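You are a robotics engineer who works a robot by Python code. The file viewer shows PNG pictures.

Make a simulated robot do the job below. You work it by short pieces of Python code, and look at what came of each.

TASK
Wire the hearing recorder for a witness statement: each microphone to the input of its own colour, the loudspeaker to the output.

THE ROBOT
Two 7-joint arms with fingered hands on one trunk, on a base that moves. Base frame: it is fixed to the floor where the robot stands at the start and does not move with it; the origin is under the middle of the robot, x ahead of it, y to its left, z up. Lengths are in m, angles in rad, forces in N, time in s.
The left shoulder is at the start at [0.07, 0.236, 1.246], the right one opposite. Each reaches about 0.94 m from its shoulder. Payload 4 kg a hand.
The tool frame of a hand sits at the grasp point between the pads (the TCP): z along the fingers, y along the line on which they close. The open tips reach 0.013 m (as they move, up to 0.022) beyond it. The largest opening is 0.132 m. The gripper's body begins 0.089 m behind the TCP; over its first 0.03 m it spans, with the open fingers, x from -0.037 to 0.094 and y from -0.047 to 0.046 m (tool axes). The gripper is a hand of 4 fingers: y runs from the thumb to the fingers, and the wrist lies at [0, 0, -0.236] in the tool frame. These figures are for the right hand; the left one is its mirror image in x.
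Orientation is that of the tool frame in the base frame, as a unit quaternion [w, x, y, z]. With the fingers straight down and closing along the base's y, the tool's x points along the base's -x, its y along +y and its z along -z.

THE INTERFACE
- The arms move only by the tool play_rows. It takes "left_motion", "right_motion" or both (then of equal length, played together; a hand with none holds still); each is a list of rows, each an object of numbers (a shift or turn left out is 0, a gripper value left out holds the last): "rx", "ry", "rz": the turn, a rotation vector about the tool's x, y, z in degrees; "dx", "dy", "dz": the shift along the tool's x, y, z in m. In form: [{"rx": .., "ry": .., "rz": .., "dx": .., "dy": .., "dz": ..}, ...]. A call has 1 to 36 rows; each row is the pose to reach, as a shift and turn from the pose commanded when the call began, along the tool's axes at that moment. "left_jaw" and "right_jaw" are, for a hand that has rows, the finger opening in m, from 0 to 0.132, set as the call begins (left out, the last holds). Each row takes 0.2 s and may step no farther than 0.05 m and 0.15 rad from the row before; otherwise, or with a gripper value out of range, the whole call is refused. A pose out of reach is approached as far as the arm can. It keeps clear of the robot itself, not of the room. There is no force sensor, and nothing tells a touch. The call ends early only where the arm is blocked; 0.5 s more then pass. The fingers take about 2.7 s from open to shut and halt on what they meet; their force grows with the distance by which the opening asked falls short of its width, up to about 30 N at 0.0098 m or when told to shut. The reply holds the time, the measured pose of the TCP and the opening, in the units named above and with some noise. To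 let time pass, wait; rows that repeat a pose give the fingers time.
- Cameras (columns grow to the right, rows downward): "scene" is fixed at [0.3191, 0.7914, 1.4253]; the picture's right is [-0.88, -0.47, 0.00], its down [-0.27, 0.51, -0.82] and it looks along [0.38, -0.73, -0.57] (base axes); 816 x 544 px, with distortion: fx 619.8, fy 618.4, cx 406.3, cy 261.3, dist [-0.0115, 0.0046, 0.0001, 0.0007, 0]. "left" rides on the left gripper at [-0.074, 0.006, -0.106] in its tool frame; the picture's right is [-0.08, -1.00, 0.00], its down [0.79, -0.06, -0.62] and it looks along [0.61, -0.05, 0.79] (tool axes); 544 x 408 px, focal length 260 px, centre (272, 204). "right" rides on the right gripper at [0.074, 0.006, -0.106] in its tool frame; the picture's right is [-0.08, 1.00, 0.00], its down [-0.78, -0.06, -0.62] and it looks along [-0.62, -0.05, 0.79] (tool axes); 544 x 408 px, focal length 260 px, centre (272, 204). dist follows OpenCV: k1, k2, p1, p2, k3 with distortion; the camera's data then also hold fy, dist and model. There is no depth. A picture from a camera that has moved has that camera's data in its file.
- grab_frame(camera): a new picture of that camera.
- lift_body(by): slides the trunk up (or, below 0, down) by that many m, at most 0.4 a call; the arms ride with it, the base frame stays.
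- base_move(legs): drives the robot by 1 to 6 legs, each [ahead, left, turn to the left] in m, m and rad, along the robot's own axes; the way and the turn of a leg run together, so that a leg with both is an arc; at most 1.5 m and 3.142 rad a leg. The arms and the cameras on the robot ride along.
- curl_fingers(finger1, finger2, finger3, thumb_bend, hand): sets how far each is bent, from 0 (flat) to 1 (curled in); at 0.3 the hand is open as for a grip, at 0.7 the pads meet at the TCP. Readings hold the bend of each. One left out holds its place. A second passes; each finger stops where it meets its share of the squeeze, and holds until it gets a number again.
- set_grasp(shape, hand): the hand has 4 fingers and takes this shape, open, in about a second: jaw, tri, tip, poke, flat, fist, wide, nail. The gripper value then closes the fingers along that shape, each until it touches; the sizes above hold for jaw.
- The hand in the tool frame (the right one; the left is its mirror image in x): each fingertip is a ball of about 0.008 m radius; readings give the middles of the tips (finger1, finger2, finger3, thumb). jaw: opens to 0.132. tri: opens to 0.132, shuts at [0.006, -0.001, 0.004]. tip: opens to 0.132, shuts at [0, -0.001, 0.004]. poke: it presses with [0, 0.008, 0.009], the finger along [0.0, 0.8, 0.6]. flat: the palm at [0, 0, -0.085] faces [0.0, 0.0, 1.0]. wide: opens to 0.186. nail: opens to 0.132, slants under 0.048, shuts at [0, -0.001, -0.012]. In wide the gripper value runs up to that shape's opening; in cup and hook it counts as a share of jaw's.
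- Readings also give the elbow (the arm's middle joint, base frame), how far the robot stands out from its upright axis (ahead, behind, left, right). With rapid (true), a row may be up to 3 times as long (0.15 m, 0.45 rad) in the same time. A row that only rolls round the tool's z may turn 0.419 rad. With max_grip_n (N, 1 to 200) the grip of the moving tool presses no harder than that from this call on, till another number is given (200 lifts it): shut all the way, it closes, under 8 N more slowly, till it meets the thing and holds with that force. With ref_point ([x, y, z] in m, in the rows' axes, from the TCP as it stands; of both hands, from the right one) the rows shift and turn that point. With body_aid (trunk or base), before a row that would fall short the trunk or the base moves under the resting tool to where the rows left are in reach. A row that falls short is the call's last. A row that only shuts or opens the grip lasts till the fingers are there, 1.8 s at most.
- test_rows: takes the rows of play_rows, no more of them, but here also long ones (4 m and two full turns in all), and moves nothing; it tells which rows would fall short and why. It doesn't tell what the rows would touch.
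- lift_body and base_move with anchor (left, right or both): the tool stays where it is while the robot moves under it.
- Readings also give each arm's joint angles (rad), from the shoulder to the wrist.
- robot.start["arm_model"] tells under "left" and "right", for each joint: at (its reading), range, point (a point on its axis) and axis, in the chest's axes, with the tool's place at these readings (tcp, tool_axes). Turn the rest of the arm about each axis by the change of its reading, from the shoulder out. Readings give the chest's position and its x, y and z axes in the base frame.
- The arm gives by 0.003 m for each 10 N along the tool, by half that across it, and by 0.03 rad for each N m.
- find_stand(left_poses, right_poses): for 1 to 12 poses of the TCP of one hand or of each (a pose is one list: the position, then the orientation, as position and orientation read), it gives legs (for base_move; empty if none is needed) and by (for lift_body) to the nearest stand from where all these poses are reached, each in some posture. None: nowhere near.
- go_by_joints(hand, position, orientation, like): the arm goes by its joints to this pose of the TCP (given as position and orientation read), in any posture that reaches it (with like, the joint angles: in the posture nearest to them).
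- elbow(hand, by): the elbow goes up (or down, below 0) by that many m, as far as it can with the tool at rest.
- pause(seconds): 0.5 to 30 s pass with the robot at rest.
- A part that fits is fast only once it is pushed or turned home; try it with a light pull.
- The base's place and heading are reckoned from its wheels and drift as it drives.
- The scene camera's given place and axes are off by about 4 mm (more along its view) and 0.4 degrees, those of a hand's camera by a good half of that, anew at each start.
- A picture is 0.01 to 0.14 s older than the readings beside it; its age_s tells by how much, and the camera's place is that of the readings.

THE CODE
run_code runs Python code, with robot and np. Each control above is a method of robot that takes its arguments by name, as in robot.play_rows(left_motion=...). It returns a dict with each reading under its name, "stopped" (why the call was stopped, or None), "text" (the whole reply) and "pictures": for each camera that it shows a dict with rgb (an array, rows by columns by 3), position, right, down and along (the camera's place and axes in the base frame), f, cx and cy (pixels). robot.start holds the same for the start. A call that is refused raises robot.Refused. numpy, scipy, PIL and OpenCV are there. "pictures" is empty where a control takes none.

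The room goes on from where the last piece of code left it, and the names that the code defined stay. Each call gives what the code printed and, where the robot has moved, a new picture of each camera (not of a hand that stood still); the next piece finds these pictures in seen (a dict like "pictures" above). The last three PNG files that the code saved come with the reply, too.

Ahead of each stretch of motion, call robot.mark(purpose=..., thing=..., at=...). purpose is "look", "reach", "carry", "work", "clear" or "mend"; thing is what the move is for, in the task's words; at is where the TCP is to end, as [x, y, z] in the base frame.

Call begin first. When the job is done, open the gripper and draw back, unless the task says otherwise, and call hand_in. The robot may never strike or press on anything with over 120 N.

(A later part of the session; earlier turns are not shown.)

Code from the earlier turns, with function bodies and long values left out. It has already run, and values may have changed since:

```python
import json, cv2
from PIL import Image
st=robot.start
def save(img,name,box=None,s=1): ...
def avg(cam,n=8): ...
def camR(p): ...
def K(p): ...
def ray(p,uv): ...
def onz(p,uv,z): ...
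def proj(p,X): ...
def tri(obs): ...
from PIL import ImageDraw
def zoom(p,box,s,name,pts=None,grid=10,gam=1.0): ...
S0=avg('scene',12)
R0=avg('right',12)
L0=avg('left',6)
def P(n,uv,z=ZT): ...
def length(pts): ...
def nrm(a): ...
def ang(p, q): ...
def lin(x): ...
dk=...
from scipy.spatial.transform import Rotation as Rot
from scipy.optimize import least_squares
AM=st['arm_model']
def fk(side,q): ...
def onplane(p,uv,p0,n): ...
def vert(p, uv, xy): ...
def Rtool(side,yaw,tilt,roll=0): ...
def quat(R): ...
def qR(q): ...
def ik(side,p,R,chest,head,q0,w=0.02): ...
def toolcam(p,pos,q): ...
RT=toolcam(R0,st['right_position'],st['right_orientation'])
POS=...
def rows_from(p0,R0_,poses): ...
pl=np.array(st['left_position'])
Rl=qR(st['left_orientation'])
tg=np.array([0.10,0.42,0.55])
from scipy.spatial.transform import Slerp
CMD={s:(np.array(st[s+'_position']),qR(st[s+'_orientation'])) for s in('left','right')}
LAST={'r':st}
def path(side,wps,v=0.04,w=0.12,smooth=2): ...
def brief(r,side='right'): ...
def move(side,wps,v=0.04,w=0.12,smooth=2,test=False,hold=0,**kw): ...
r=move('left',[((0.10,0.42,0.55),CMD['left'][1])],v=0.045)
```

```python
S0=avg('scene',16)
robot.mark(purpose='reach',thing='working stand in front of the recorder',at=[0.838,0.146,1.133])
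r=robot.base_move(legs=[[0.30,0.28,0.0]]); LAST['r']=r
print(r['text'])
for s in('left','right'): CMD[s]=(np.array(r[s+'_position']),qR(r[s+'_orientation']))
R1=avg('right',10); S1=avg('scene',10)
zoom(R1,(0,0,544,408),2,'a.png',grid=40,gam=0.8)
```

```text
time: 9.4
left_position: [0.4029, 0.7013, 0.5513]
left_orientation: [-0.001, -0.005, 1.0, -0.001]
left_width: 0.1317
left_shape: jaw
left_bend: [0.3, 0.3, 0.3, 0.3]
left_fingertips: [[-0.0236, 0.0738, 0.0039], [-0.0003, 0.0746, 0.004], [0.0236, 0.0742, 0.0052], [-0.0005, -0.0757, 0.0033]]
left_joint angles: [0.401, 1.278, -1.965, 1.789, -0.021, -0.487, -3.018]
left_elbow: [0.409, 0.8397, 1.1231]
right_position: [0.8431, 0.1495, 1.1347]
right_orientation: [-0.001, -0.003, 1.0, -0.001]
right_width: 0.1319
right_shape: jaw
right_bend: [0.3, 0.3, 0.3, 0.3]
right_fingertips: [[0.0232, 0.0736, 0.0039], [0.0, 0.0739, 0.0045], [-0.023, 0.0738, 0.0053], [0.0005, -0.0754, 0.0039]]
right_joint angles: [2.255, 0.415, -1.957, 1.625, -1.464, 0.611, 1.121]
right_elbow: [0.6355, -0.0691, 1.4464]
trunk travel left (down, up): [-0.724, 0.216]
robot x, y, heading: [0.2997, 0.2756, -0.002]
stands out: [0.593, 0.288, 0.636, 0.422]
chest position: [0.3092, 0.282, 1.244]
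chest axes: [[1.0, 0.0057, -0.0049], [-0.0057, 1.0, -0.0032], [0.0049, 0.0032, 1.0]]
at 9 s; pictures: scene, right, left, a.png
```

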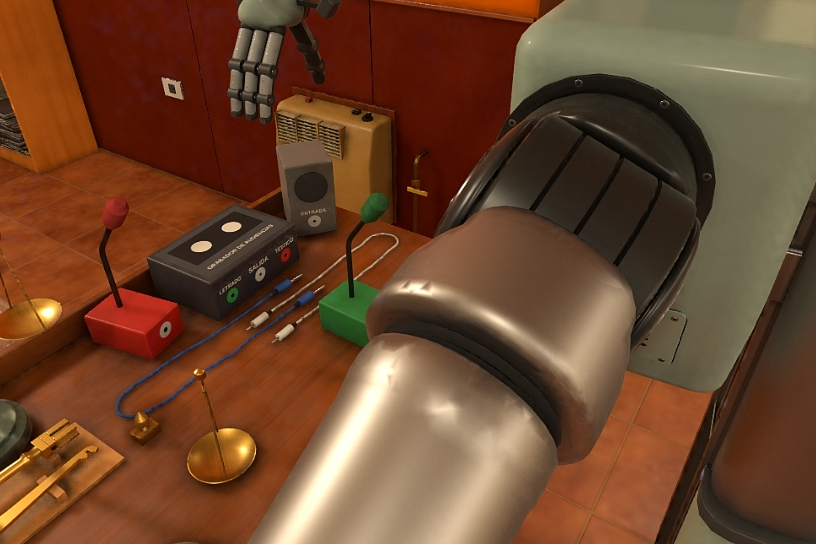

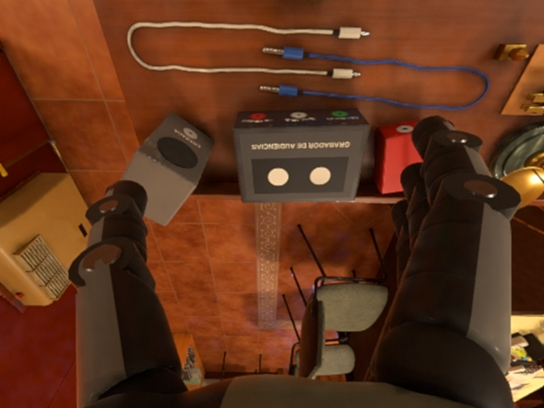

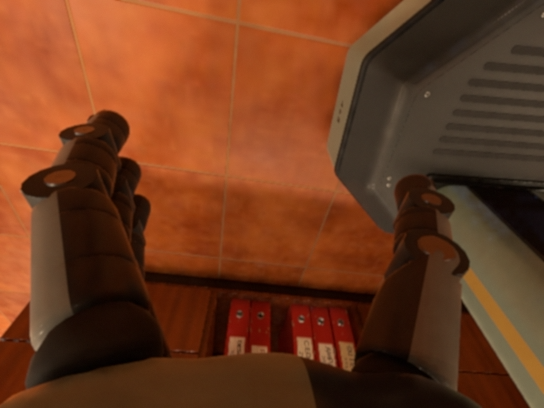

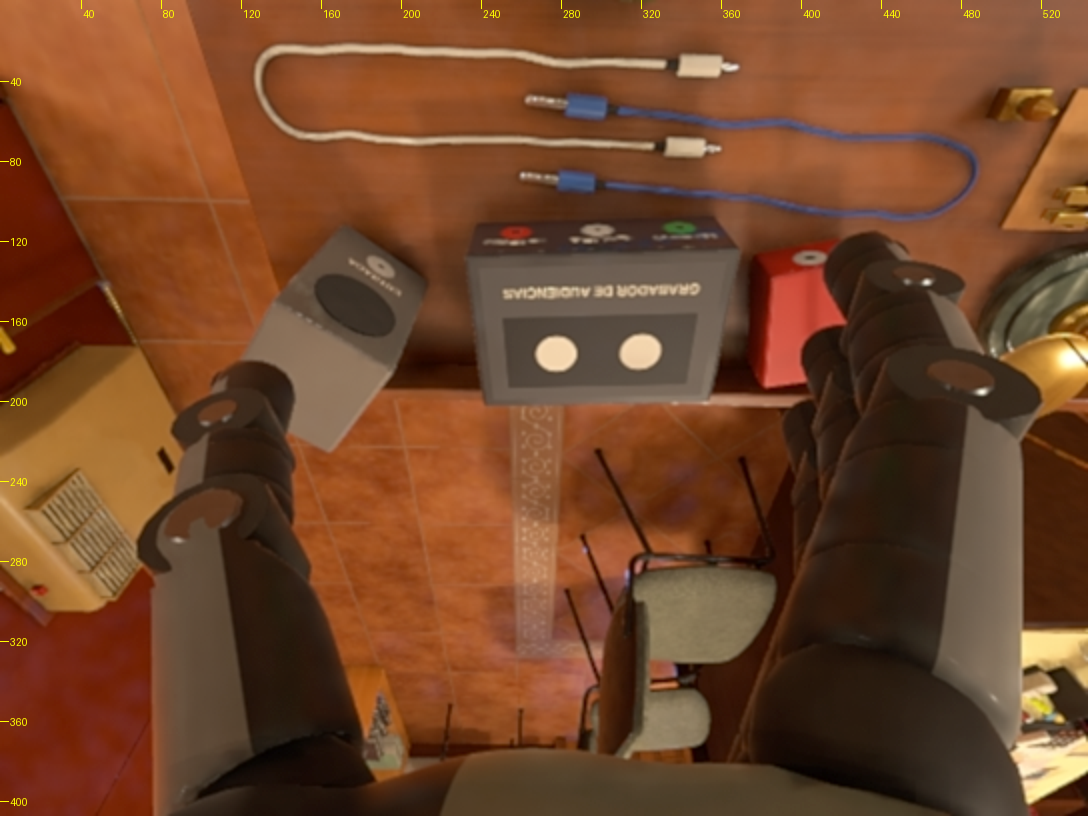

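```python
zoom(R1,(250,15,380,135),9,'a.png',gam=0.8)
zoom(R1,(160,100,430,210),5,'b.png',gam=0.8)
def blob(p,uv,rad,fn,thr=0.5):
    u,v=int(round(uv[0])),int(round(uv[1])); ru,rv=rad if isinstance(rad,tuple) else (rad,rad)
    I=fn(p['rgb'][v-rv:v+rv+1,u-ru:u+ru+1].astype(float)); s=8
    J=cv2.resize(I,None,fx=s,fy=s,interpolation=cv2.INTER_CUBIC)
    lo,hi=np.percentile(J,15),np.percentile(J,92); M=(J>lo+thr*(hi-lo)).astype(np.uint8)
    cs,_=cv2.findContours(M,cv2.RETR_EXTERNAL,cv2.CHAIN_APPROX_NONE)
    c0=((uv[0]-u+ru+.5)*s,(uv[1]-v+rv+.5)*s)
    c=max(cs,key=lambda c:cv2.pointPolygonTest(c,c0,True))
    (x,y),(a,b),an=cv2.fitEllipse(c)
    return np.array([(x+.5)/s-.5+u-ru,(y+.5)/s-.5+v-rv]),(a/s,b/s,an)
G=lambda I:I[...,1]; Rr=lambda I:I[...,0]; B=lambda I:I[...,2]
OBS={}
for n,(us,ur,fn,rs,rr_) in dict(rg=((232,295),(339,113.5),G,10,(11,5)),rs=((260,273.6),(298,114.5),G,9,(11,4)),rr=((285,254),(257.5,115.5),lambda I:I[...,0]-I[...,1],9,(11,5)),
      spk=((314,220.4),(189.5,132.5),G,8,9),mr=((165,329),(405,128.5),G,11,(12,6)),d1=((231,226),(277.5,176),G,14,14),d2=((201.5,245.5),(319.5,175),G,14,14)).items():
    a,ea=blob(S0,us,rs,fn); b,eb=blob(R1,ur,rr_,fn); OBS[n]=[(S0,a),(R1,b)]
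    print(n,a,b,np.round(ea,1),np.round(eb,1),tri(OBS[n]))
```

```text
rg [232.015  294.7294] [339.789  114.7964] [ 9.8 15.9 26. ] [ 8.9 15.  97.8] (array([0.9138, 0.248 , 0.8341]), [np.float64(0.0013545078162227493), np.float64(0.001354507816222265)])
rs [259.8116 273.6613] [298.6698 115.056 ] [ 8.9 15.  23.1] [ 6.4 15.9 94.1] (array([0.9099, 0.1842, 0.8347]), [np.float64(0.0008184853601804691), np.float64(0.0008184853601804627)])
rr [285.151  254.3248] [257.4849 115.9561] [ 8.7 14.1 20.8] [ 6.2 15.2 87.4] (array([0.9069, 0.1201, 0.835 ]), [np.float64(0.0005225601743622343), np.float64(0.0005225601743623245)])
spk [314.0763 220.5508] [188.8644 134.3463] [11.1 13.1 68.6] [ 11.4  16.3 122.8] (array([0.9289, 0.0042, 0.8337]), [np.float64(0.001009199659557906), np.float64(0.001009199659557746)])
mr [164.9446 329.038 ] [404.7383 128.5821] [10.3 17.1 22.3] [ 7.2 16.8 88.1] (array([0.9451, 0.3553, 0.8333]), [np.float64(0.0002501900872172419), np.float64(0.0002501900872173093)])
d1 [230.9651 226.5428] [277.7513 176.4503] [ 9.8 20.  81.2] [17.4 20.4 88.5] (array([0.9924, 0.1465, 0.8799]), [np.float64(0.00016871178934358238), np.float64(0.0001687117893439026)])
d2 [200.8922 246.054 ] [319.7802 175.4195] [10.6 21.2 79.1] [17.1 20.7 74. ] (array([0.9957, 0.2146, 0.8794]), [np.float64(0.00019941152733105554), np.float64(0.00019941152733124346)])
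at 9 s; pictures: a.png, b.png
```

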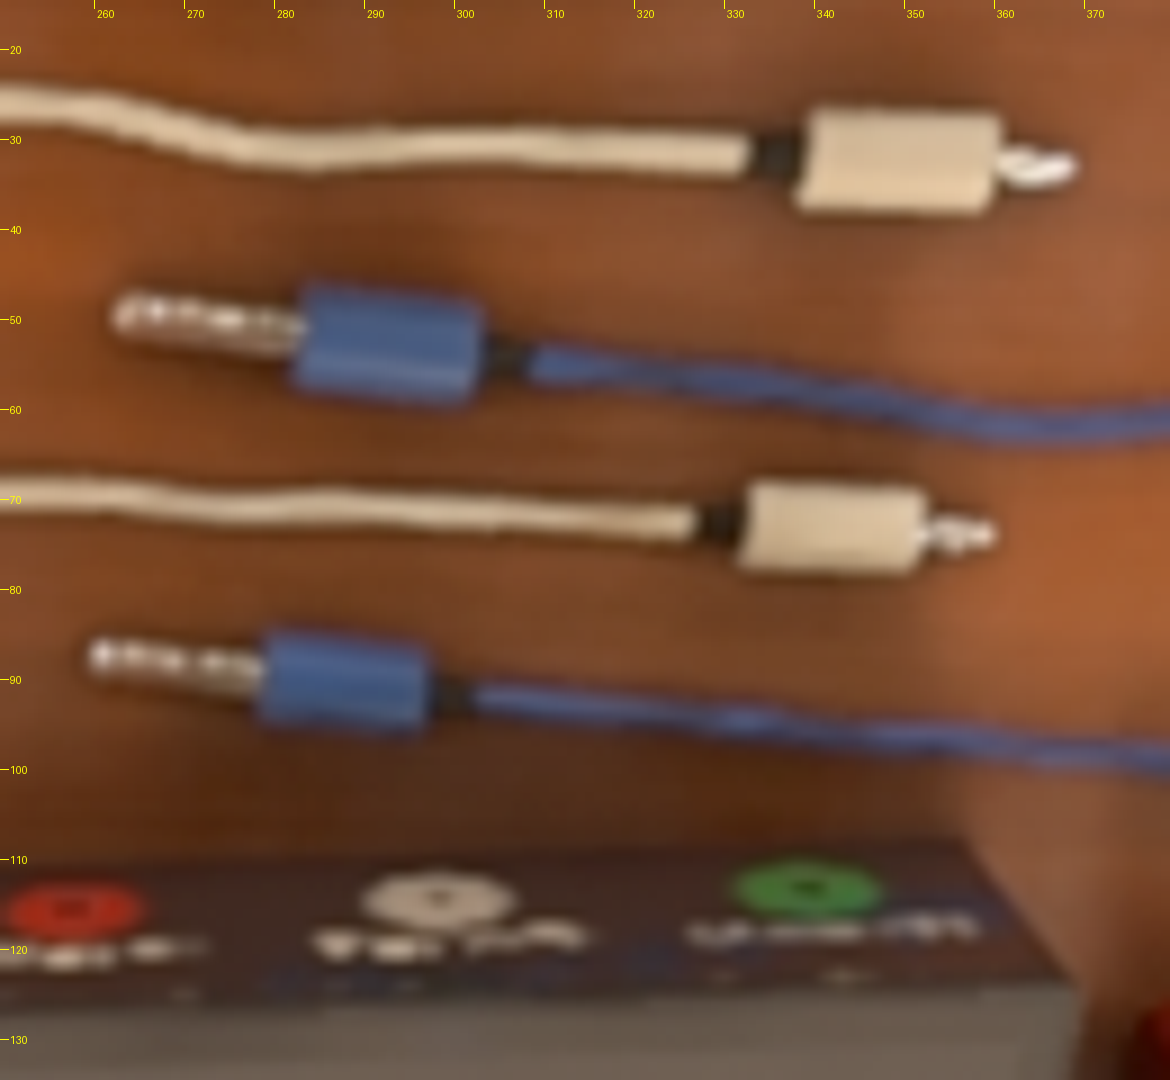

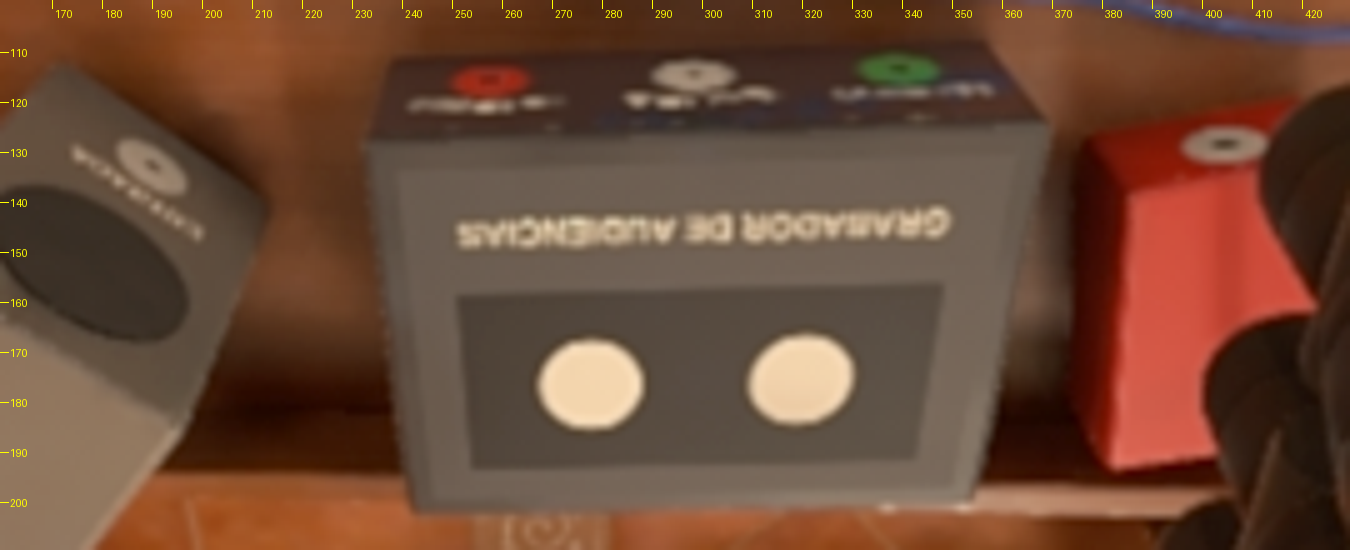

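```python
def snap(n=8,scene=True):
    h=avg('right',n); return (h,avg('scene',n)) if scene else h
Rk=Rtool('right',83,0,0)
wps=[((0.70,0.33,1.12),Rtool('right',45,0,0)),((0.61,0.385,1.02),Rtool('right',75,0,0)),((0.592,0.383,0.90),Rk)]
ps=move('right',wps,test=True)
robot.mark(purpose='reach',thing='plug of the black lead',at=[0.592,0.385,0.82])
r=move('right',wps,right_jaw=0.032)
R2,S2=snap()
print(R2['position'],r['right_position'],r['right_orientation'])
zoom(R2,(0,0,544,408),2,'a.png',grid=40,gam=0.7)
```

```text
15 every row is in reach
right fingertips at the last pose, as now bent (base frame): [[0.514, 0.367, 0.896], [0.516, 0.389, 0.896], [0.519, 0.412, 0.896], [0.664, 0.371, 0.897]]
t 13.4 stopped None pos [0.59, 0.3788, 0.8999] err [-0.002  -0.0042 -0.0001] rot [-0.01 -0.16 -0.06] w 0.0319 bend [0.6, 0.6, 0.6, 0.6]
  tips [[0.0229, 0.0247, 0.0058], [0.0001, 0.0242, 0.005], [-0.0228, 0.0239, 0.0055], [-0.0002, -0.0266, 0.0038]] q [2.042, -0.264, -1.99, 2.046, -0.892, 0.171, 0.831] elbow [0.6699, 0.1597, 1.3828] chest [0.3073, 0.281, 1.2452]
[0.5757 0.3086 1.0067] [0.59, 0.3788, 0.8999] [0.001, -0.662, 0.749, -0.001]
at 13 s; pictures: scene, right, a.png
```

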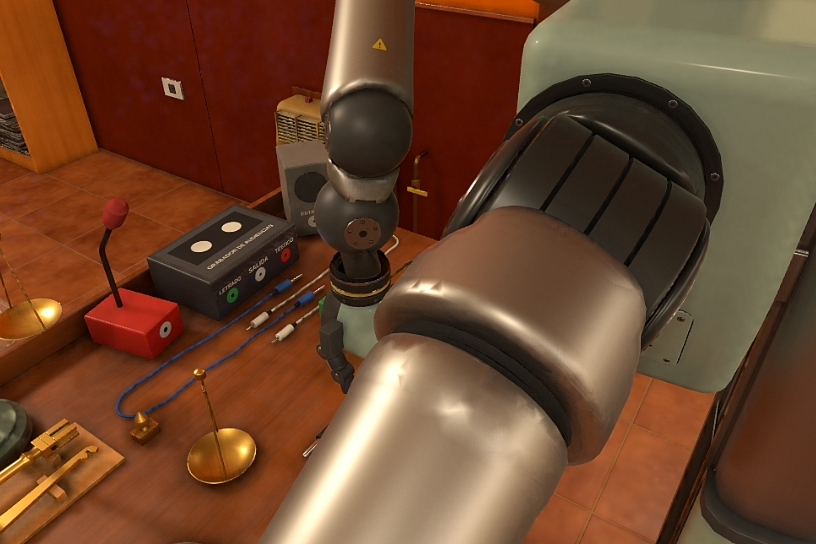

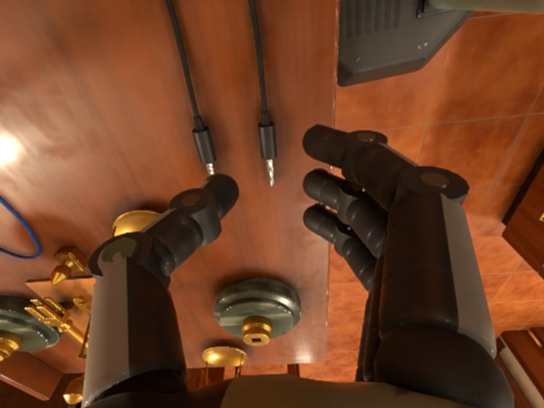

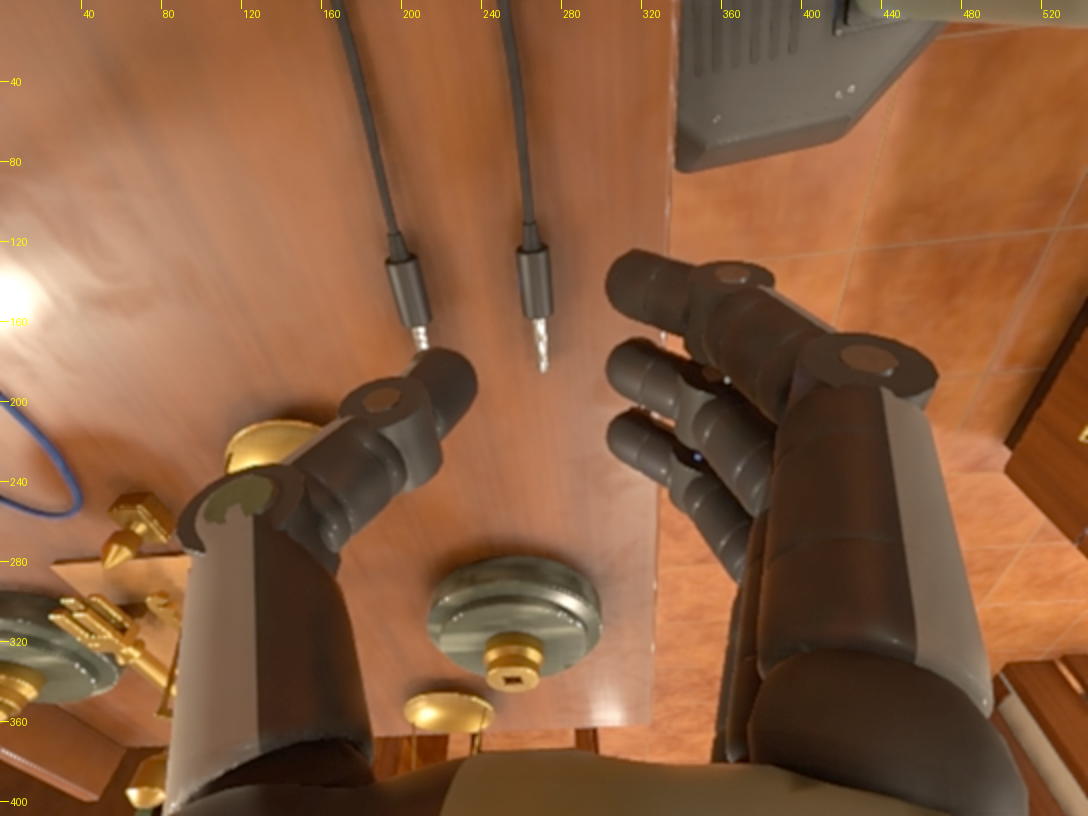

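```python
from scipy.ndimage import map_coordinates, gaussian_filter
# nominal camera-in-tool transform from replies
def cam_in_tool(r):
    t=toolcam(r['pictures']['right'],r['right_position'],r['right_orientation']); return t['position'],camR(t)
cts=[cam_in_tool(x) for x in (st,LAST['r'])]; print(cts)
CT=np.mean([c[0] for c in cts],0); CR=Rot.from_matrix([c[1] for c in cts]).mean().as_matrix()
def tcp_of(p):
    R=camR(p)@CR.T; return p['position']-R@CT,R
print(tcp_of(R2))
def basis(d):
    a=np.cross(d,[0,0,1.]); 
    if np.linalg.norm(a)<.2: a=np.cross(d,[0,1.,0])
    a/=np.linalg.norm(a); return a,np.cross(a,d)
def cyl_contour(p,F,d,s0,s1,r,n=10,caps=(True,True),roundtip=False,tags=''):
    # silhouette points (3D) and outward 3D normals of a cylinder from s0 to s1 along d
    c=p['position']-F; ca=c@d; cp=c-ca*d; L=np.linalg.norm(cp); e=cp/L; f=np.cross(d,e)
    a0=np.arccos(r/L); X=[];N=[]
    se=s1-r if roundtip else s1
    for sg in(1,-1):
        nn=e*np.cos(a0)+sg*f*np.sin(a0)
        for s in np.linspace(s0+.002,se-.002,n): X.append(F+d*s+r*nn);N.append(nn)
    for k,(s,sg) in enumerate(((s0,-1),(s1,1))):
        if not caps[k]: continue
        if k==1 and roundtip:
            C=F+d*se; v=C-p['position']; v/=np.linalg.norm(v); g=d-v*(d@v); g/=np.linalg.norm(g); h=np.cross(v,g)
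            for a in np.linspace(-1.1,1.1,7): nn=g*np.cos(a)+h*np.sin(a); X.append(C+r*nn);N.append(nn)
            continue
        vis=(ca-s)*sg>0
        for a in (-1.25,-1.05,-.85,-.65,.65,.85,1.05,1.25):
            rr=(-1 if vis else 1)*e*np.cos(a)+f*np.sin(a); X.append(F+d*s+r*rr); t=np.cross(d,rr); nn=np.cross(t,X[-1]-p['position']); nn/=np.linalg.norm(nn)
            if nn@(rr*r+sg*d*.015)<0: nn=-nn
            N.append(nn)
    return np.array(X),np.array(N)
SPEC=dict(k=dict(r=.0075,L=.030,pr=.003175,pl=.030),b=dict(r=.0075,L=.030,pr=.003175,pl=.030),w=dict(r=.0065,L=.030,pr=.00175,pl=.014))
def plug_pts(p,F,d,sp):
    X1,N1=cyl_contour(p,F,d,-sp['L'],0,sp['r']); X2,N2=cyl_contour(p,F,d,.004,sp['pl'],sp['pr'],n=6,caps=(False,True),roundtip=True)
    return np.r_[X1,X2],np.r_[N1,N2],np.r_[np.ones(len(X1)),np.full(len(X2),.5)]
def wire(p,F,d,sp):
    a,b=basis(d); th=np.linspace(0,2*np.pi,24,endpoint=False)
    pts=[F+d*s+sp['r']*(a*np.cos(t)+b*np.sin(t)) for s in(0,-sp['L']) for t in th]
    return np.r_[proj(p,pts),proj(p,plug_pts(p,F,d,sp)[0])]
def zoomd(p,box,s,name,pts=None,gam=.7,grid=10,pts2=None):
    zoom(p,box,s,name,None,grid,gam); im=Image.open(name); dr=ImageDraw.Draw(im)
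    for pp,col in((pts,(0,255,255)),(pts2,(255,0,255))):
        if pp is None: continue
        for u,v in np.atleast_2d(pp):
            x=(u-box[0]+.5)*s;y=(v-box[1]+.5)*s; dr.ellipse([x-1.3,y-1.3,x+1.3,y+1.3],fill=col)
    im.save(name); return im
def edge_search(p,X,N,rng):
    if '_f' not in p: p['_f']=np.stack([gaussian_filter(p['rgb'][...,c].astype(float),.5) for c in range(3)],-1)
    u=proj(p,X); n=proj(p,X+N*1e-4)-u; n/=np.linalg.norm(n,axis=1)[:,None]
    ts=np.arange(-rng-.5,rng+.51,.125); Pp=u[:,None,:]+n[:,None,:]*ts[None,:,None]
    I=np.stack([map_coordinates(p['_f'][...,c],[Pp[...,1],Pp[...,0]],order=3,mode='nearest') for c in range(3)],-1)
    g=np.linalg.norm(I[:,8:]-I[:,:-8],axis=-1); tt=ts[4:-4]
    k=(g*np.exp(-(tt/(1.5*rng))**2)).argmax(1); st_=g[np.arange(len(k)),k]
    ok=(k>0)&(k<len(tt)-1)&(st_>8)
    return u+n*tt[k][:,None],n,ok*np.minimum(st_/25,1)
def dirv(yaw,pit): return np.array([np.cos(yaw)*np.cos(pit),np.sin(yaw)*np.cos(pit),np.sin(pit)])
def fit_plug(views,F,d,sp,rngs=(4,3,2,1.5,1.5),prior=None,masks=None,free=()):
    sp=dict(sp); x=np.r_[F,np.arctan2(d[1],d[0]),np.arcsin(d[2]),[sp[k] for k in free]]
    def un(x):
        s=dict(sp); s.update(dict(zip(free,x[5:]))); return x[:3],dirv(x[3],x[4]),s
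    for rng in rngs:
        E=[]
        for i,p in enumerate(views):
            X,N,W=plug_pts(p,*un(x)); e,n,w=edge_search(p,X,N,rng); w=w*W
            if masks and masks[i] is not None: w=w*masks[i](e)
            E.append((e,n,w))
        def f(x):
            o=[((proj(p,plug_pts(p,*un(x))[0])-e)*n).sum(1)*w for p,(e,n,w) in zip(views,E)]
            if prior: o.append(prior(*un(x)[:2]))
            return np.concatenate(o)
        s=least_squares(f,x,loss='soft_l1',f_scale=.3,x_scale=np.r_[[1e-3]*3,[.02]*2,[1e-3]*len(free)]); x=s.x
    F,d,s2=un(x); print('F',F,'yaw',round(np.degrees(x[3]),2),'pitch',round(np.degrees(x[4]),2),'rms',np.sqrt(np.mean(s.fun**2)).round(2),{k:round(s2[k],5) for k in free})
    return F,d,s2,E
F0,_=tri([(S0,(353,460)),(R2,(268,155))]); print(F0,_, tri([(S0,(337.5,475.5)),(R2,(271,183.5))]))
d0=nrm(np.radians(83))
Fk,dk,spk_,E=fit_plug([R2,S0],F0,d0,SPEC['k'],free=('r','L','pl'))
zoomd(R2,(240,100,300,200),10,'a.png',wire(R2,Fk,dk,spk_),pts2=E[0][0][E[0][2]>0])
zoomd(S0,(325,430,385,485),16,'b.png',wire(S0,Fk,dk,spk_),pts2=E[1][0][E[1][2]>0])
T2=toolcam(R2,tcp_of(R2)[0],quat(tcp_of(R2)[1]))
tips=np.array(LAST['r']['right_fingertips'])
def ballpts(p,C,r=.008):
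    v=C-p['position']; v/=np.linalg.norm(v); a,b=basis(v); return proj(p,[C+r*(a*np.cos(t)+b*np.sin(t)) for t in np.linspace(0,6.283,30)])
zoomd(T2,(170,110,400,250),5,'c.png',np.concatenate([ballpts(T2,c) for c in tips]))
for n,uv,x in(('f1 dip',(365,136),.034),('f1 pip',(434,179),.035),('th dip',(190,199),.011),('th pip',(119,249),.012)):
    print(n,onplane(T2,uv,(x,0,0),np.array([1.,0,0])))
```

```text
Traceback (most recent call last):
  File "code14", line 6, in <module>
    cts=[cam_in_tool(x) for x in (st,LAST['r'])]; print(cts)
         ~~~~~~~~~~~^^^
  File "code14", line 5, in cam_in_tool
    t=toolcam(r['pictures']['right'],r['right_position'],r['right_orientation']); return t['position'],camR(t)
              ~~~~~~~~~~~~~^^^^^^^^^
KeyError: 'right'
at 13 s; pictures: none, as the robot has not moved
```

```python
print(LAST['r']['pictures'].keys(), seen.keys())
t0=toolcam(R0,[0.53765,-0.1340,1.1333],[-0.001,0,1,-0.001]); print(t0['position'],camR(t0).T, cam_in_tool(st))
CT=np.array([0.074,0.0063,-0.1065]); CR=camR(t0)
def tcp_of(p):
    R=camR(p)@CR.T; return p['position']-R@CT,R
print(tcp_of(R2))
def basis(d):
    a=np.cross(d,[0,0,1.]); 
    if np.linalg.norm(a)<.2: a=np.cross(d,[0,1.,0])
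    a/=np.linalg.norm(a); return a,np.cross(a,d)
def cyl_contour(p,F,d,s0,s1,r,n=10,caps=(True,True),roundtip=False):
    c=p['position']-F; ca=c@d; cp=c-ca*d; L=np.linalg.norm(cp); e=cp/L; f=np.cross(d,e)
    a0=np.arccos(r/L); X=[];N=[]
    se=s1-r if roundtip else s1
    for sg in(1,-1):
        nn=e*np.cos(a0)+sg*f*np.sin(a0)
        for s in np.linspace(s0+.002,se-.002,n): X.append(F+d*s+r*nn);N.append(nn)
    for k,(s,sg) in enumerate(((s0,-1),(s1,1))):
        if not caps[k]: continue
        if k==1 and roundtip:
            C=F+d*se; v=C-p['position']; v/=np.linalg.norm(v); g=d-v*(d@v); g/=np.linalg.norm(g); h=np.cross(v,g)
            for a in np.linspace(-1.1,1.1,7): nn=g*np.cos(a)+h*np.sin(a); X.append(C+r*nn);N.append(nn)
            continue
        vis=(ca-s)*sg>0
        for a in (-1.25,-1.05,-.85,-.65,.65,.85,1.05,1.25):
            rr=(-1 if vis else 1)*e*np.cos(a)+f*np.sin(a); X.append(F+d*s+r*rr); t=np.cross(d,rr); nn=np.cross(t,X[-1]-p['position']); nn/=np.linalg.norm(nn)
            if nn@(rr*r+sg*d*.015)<0: nn=-nn
            N.append(nn)
    return np.array(X),np.array(N)
SPEC=dict(k=dict(r=.0075,L=.030,pr=.003175,pl=.030),b=dict(r=.0075,L=.030,pr=.003175,pl=.030),w=dict(r=.0065,L=.030,pr=.00175,pl=.014))
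def plug_pts(p,F,d,sp):
    X1,N1=cyl_contour(p,F,d,-sp['L'],0,sp['r']); X2,N2=cyl_contour(p,F,d,.004,sp['pl'],sp['pr'],n=6,caps=(False,True),roundtip=True)
    return np.r_[X1,X2],np.r_[N1,N2],np.r_[np.ones(len(X1)),np.full(len(X2),.5)]
def wire(p,F,d,sp):
    a,b=basis(d); th=np.linspace(0,2*np.pi,24,endpoint=False)
    pts=[F+d*s+sp['r']*(a*np.cos(t)+b*np.sin(t)) for s in(0,-sp['L']) for t in th]
    return np.r_[proj(p,pts),proj(p,plug_pts(p,F,d,sp)[0])]
def zoomd(p,box,s,name,pts=None,gam=.7,grid=10,pts2=None):
    zoom(p,box,s,name,None,grid,gam); im=Image.open(name); dr=ImageDraw.Draw(im)
    for pp,col in((pts,(0,255,255)),(pts2,(255,0,255))):
        if pp is None: continue
        for u,v in np.atleast_2d(pp):
            x=(u-box[0]+.5)*s;y=(v-box[1]+.5)*s; dr.ellipse([x-1.3,y-1.3,x+1.3,y+1.3],fill=col)
    im.save(name); return im
def edge_search(p,X,N,rng):
    if '_f' not in p: p['_f']=np.stack([gaussian_filter(p['rgb'][...,c].astype(float),.5) for c in range(3)],-1)
    u=proj(p,X); n=proj(p,X+N*1e-4)-u; n/=np.linalg.norm(n,axis=1)[:,None]
    ts=np.arange(-rng-.5,rng+.51,.125); Pp=u[:,None,:]+n[:,None,:]*ts[None,:,None]
    I=np.stack([map_coordinates(p['_f'][...,c],[Pp[...,1],Pp[...,0]],order=3,mode='nearest') for c in range(3)],-1)
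    g=np.linalg.norm(I[:,8:]-I[:,:-8],axis=-1); tt=ts[4:-4]
    k=(g*np.exp(-(tt/(1.5*rng))**2)).argmax(1); st_=g[np.arange(len(k)),k]
    ok=(k>0)&(k<len(tt)-1)&(st_>8)
    return u+n*tt[k][:,None],n,ok*np.minimum(st_/25,1)
def dirv(yaw,pit): return np.array([np.cos(yaw)*np.cos(pit),np.sin(yaw)*np.cos(pit),np.sin(pit)])
def fit_plug(views,F,d,sp,rngs=(4,3,2,1.5,1.5),prior=None,masks=None,free=()):
    sp=dict(sp); x=np.r_[F,np.arctan2(d[1],d[0]),np.arcsin(d[2]),[sp[k] for k in free]]
    def un(x):
        s=dict(sp); s.update(dict(zip(free,x[5:]))); return x[:3],dirv(x[3],x[4]),s
    for rng in rngs:
        E=[]
        for i,p in enumerate(views):
            X,N,W=plug_pts(p,*un(x)); e,n,w=edge_search(p,X,N,rng); w=w*W
            if masks and masks[i] is not None: w=w*masks[i](e)
            E.append((e,n,w))
        def f(x):
            o=[((proj(p,plug_pts(p,*un(x))[0])-e)*n).sum(1)*w for p,(e,n,w) in zip(views,E)]
            if prior: o.append(prior(*un(x)[:2]))
            return np.concatenate(o)
        s=least_squares(f,x,loss='soft_l1',f_scale=.3,x_scale=np.r_[[1e-3]*3,[.02]*2,[1e-3]*len(free)]); x=s.x
    F,d,s2=un(x); print('F',F,'yaw',round(np.degrees(x[3]),2),'pitch',round(np.degrees(x[4]),2),'rms',np.sqrt(np.mean(s.fun**2)).round(2),{k:round(s2[k],5) for k in free})
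    return F,d,s2,E
F0,_=tri([(S0,(353,460)),(R2,(268,155))]); print(F0,_, tri([(S0,(337.5,475.5)),(R2,(271,183.5))]))
d0=nrm(np.radians(83))
Fk,dk,spk_,E=fit_plug([R2,S0],F0,d0,SPEC['k'],free=('r','L','pl'))
zoomd(R2,(240,100,300,200),10,'a.png',wire(R2,Fk,dk,spk_),pts2=E[0][0][E[0][2]>0])
zoomd(S0,(325,430,385,485),16,'b.png',wire(S0,Fk,dk,spk_),pts2=E[1][0][E[1][2]>0])
T2=toolcam(R2,tcp_of(R2)[0],quat(tcp_of(R2)[1]))
tips=np.array(LAST['r']['right_fingertips'])
def ballpts(p,C,r=.008):
    v=C-p['position']; v/=np.linalg.norm(v); a,b=basis(v); return proj(p,[C+r*(a*np.cos(t)+b*np.sin(t)) for t in np.linspace(0,6.283,30)])
zoomd(T2,(170,110,400,250),5,'c.png',np.concatenate([ballpts(T2,c) for c in tips]))
for n,uv,x in(('f1 dip',(365,136),.034),('f1 pip',(434,179),.035),('th dip',(190,199),.011),('th pip',(119,249),.012)):
    print(n,onplane(T2,uv,(x,0,0),np.array([1.,0,0])))
```

```text
dict_keys([]) dict_keys(['scene', 'right', 'left'])
[ 0.0739  0.0066 -0.1068] [[-0.0773  0.997  -0.0008]
 [-0.7843 -0.0613 -0.6174]
 [-0.6156 -0.0471  0.7866]] (array([ 0.0739,  0.0067, -0.1068]), array([[-0.0773, -0.7843, -0.6156],
       [ 0.997 , -0.0613, -0.0471],
       [-0.0008, -0.6174,  0.7866]]))
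(array([0.5915, 0.3809, 0.9   ]), array([[-0.1235, -0.9923,  0.0038],
       [-0.9923,  0.1235, -0.0031],
       [ 0.0026, -0.0042, -1.    ]]))
[0.5974 0.4066 0.8094] [np.float64(0.002736901315018671), np.float64(0.0027369013150187185)] (array([0.6008, 0.4342, 0.8109]), [np.float64(0.002374782205189858), np.float64(0.002374782205189903)])
F [0.5975 0.4042 0.8072] yaw 84.43 pitch 0.75 rms 0.36 {'r': np.float64(0.00536), 'L': np.float64(0.02756), 'pl': np.float64(0.02974)}
f1 dip [ 0.034   0.0361 -0.0199]
f1 pip [ 0.035   0.0448 -0.0504]
th dip [ 0.011  -0.0331 -0.0191]
th pip [ 0.012  -0.0504 -0.0468]
at 13 s; pictures: a.png, b.png, c.png
```

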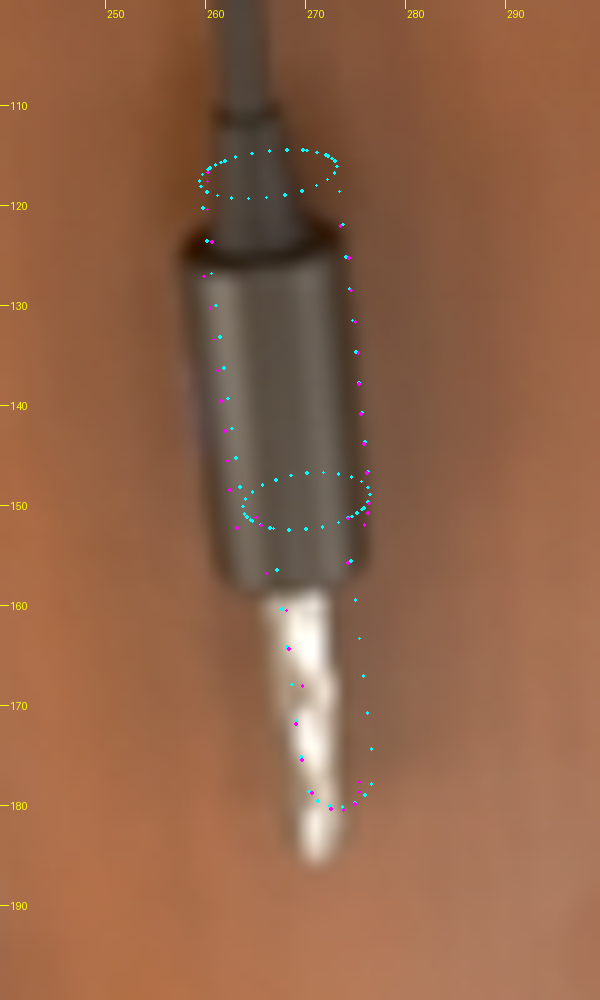

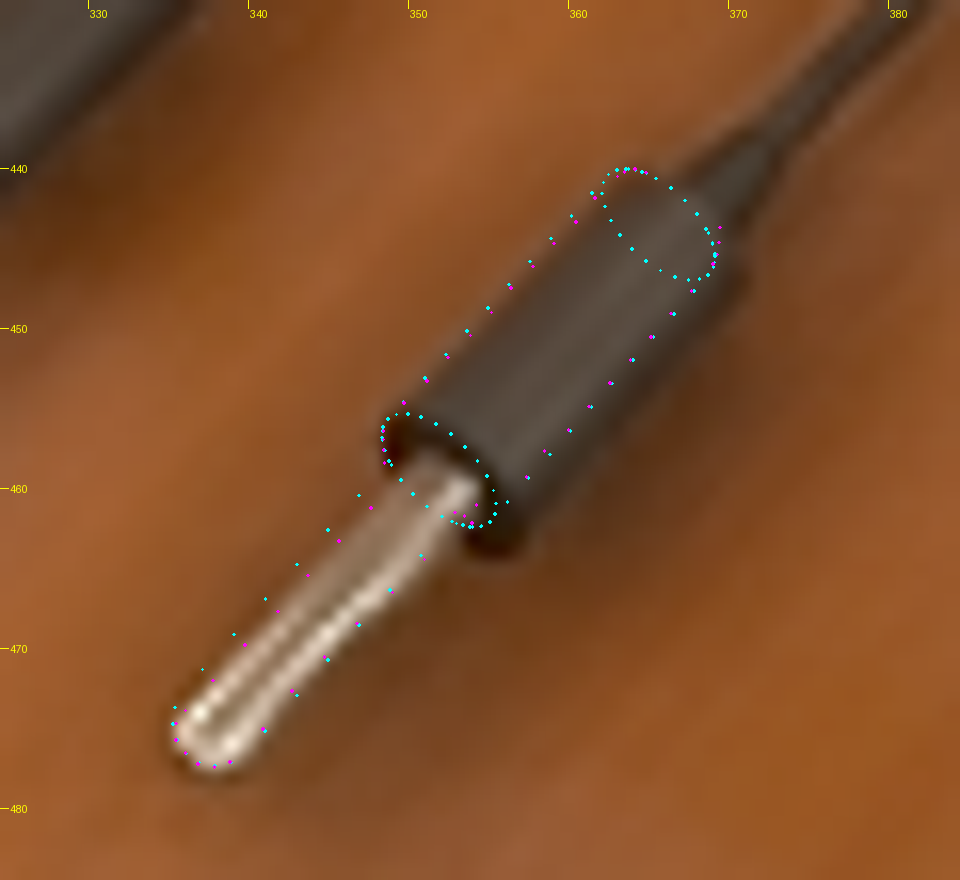

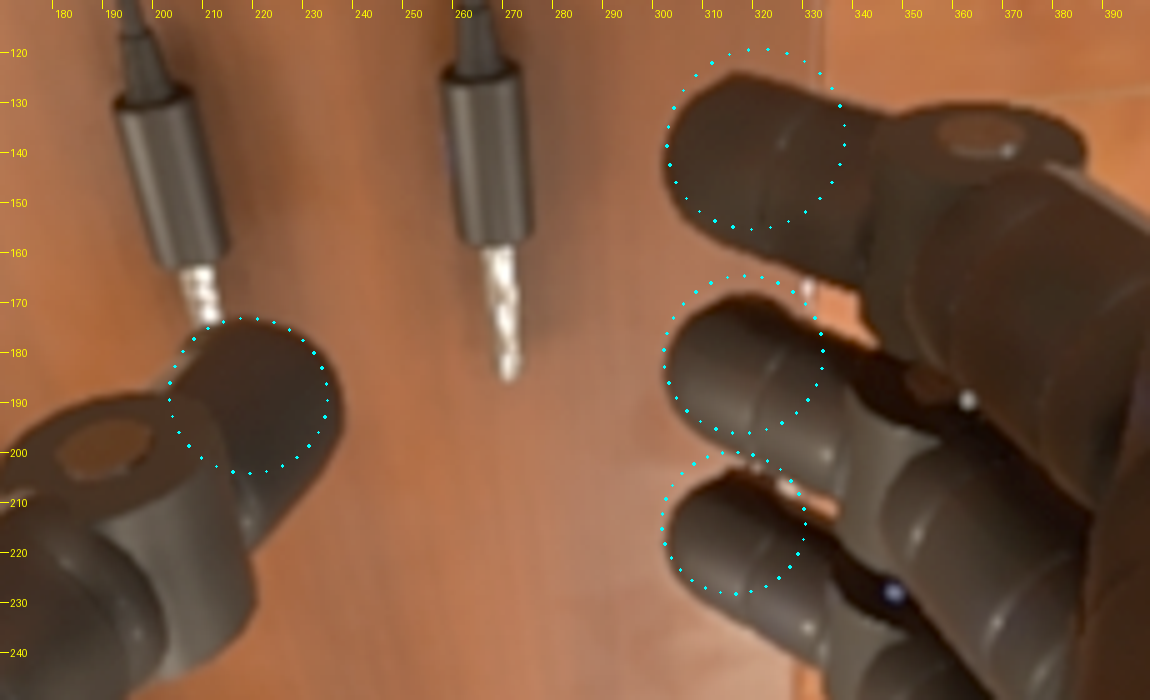

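```python
T1=toolcam(R1,tcp_of(R1)[0],quat(tcp_of(R1)[1]))
tips1=np.array(st['right_fingertips'])
ims=[zoomd(T1,(380,105,480,235),6,'t.png',np.concatenate([ballpts(T1,c) for c in tips1]),gam=.5).copy(),zoomd(T1,(80,150,180,280),6,'t.png',np.concatenate([ballpts(T1,c) for c in tips1]),gam=.5).copy()]
def hcat(ims,name):
    W=sum(i.width for i in ims);H=max(i.height for i in ims);o=Image.new('RGB',(W,H));x=0
    for i in ims:o.paste(i,(x,0));x+=i.width
    o.save(name)
hcat(ims,'a.png')
hcat([zoomd(S0,(110,400,165,470),9,'t.png').copy(),zoomd(R1,(489,35,544,120),9,'t.png').copy(),zoomd(R2,(15,235,75,300),9,'t.png').copy()],'b.png')
hcat([zoomd(R2,(185,110,225,180),14,'t.png').copy(),zoomd(S0,(295,410,350,465),14,'t.png').copy()],'c.png')
import os; os.remove('t.png')
```

```text
at 13 s; pictures: a.png, b.png, c.png
```

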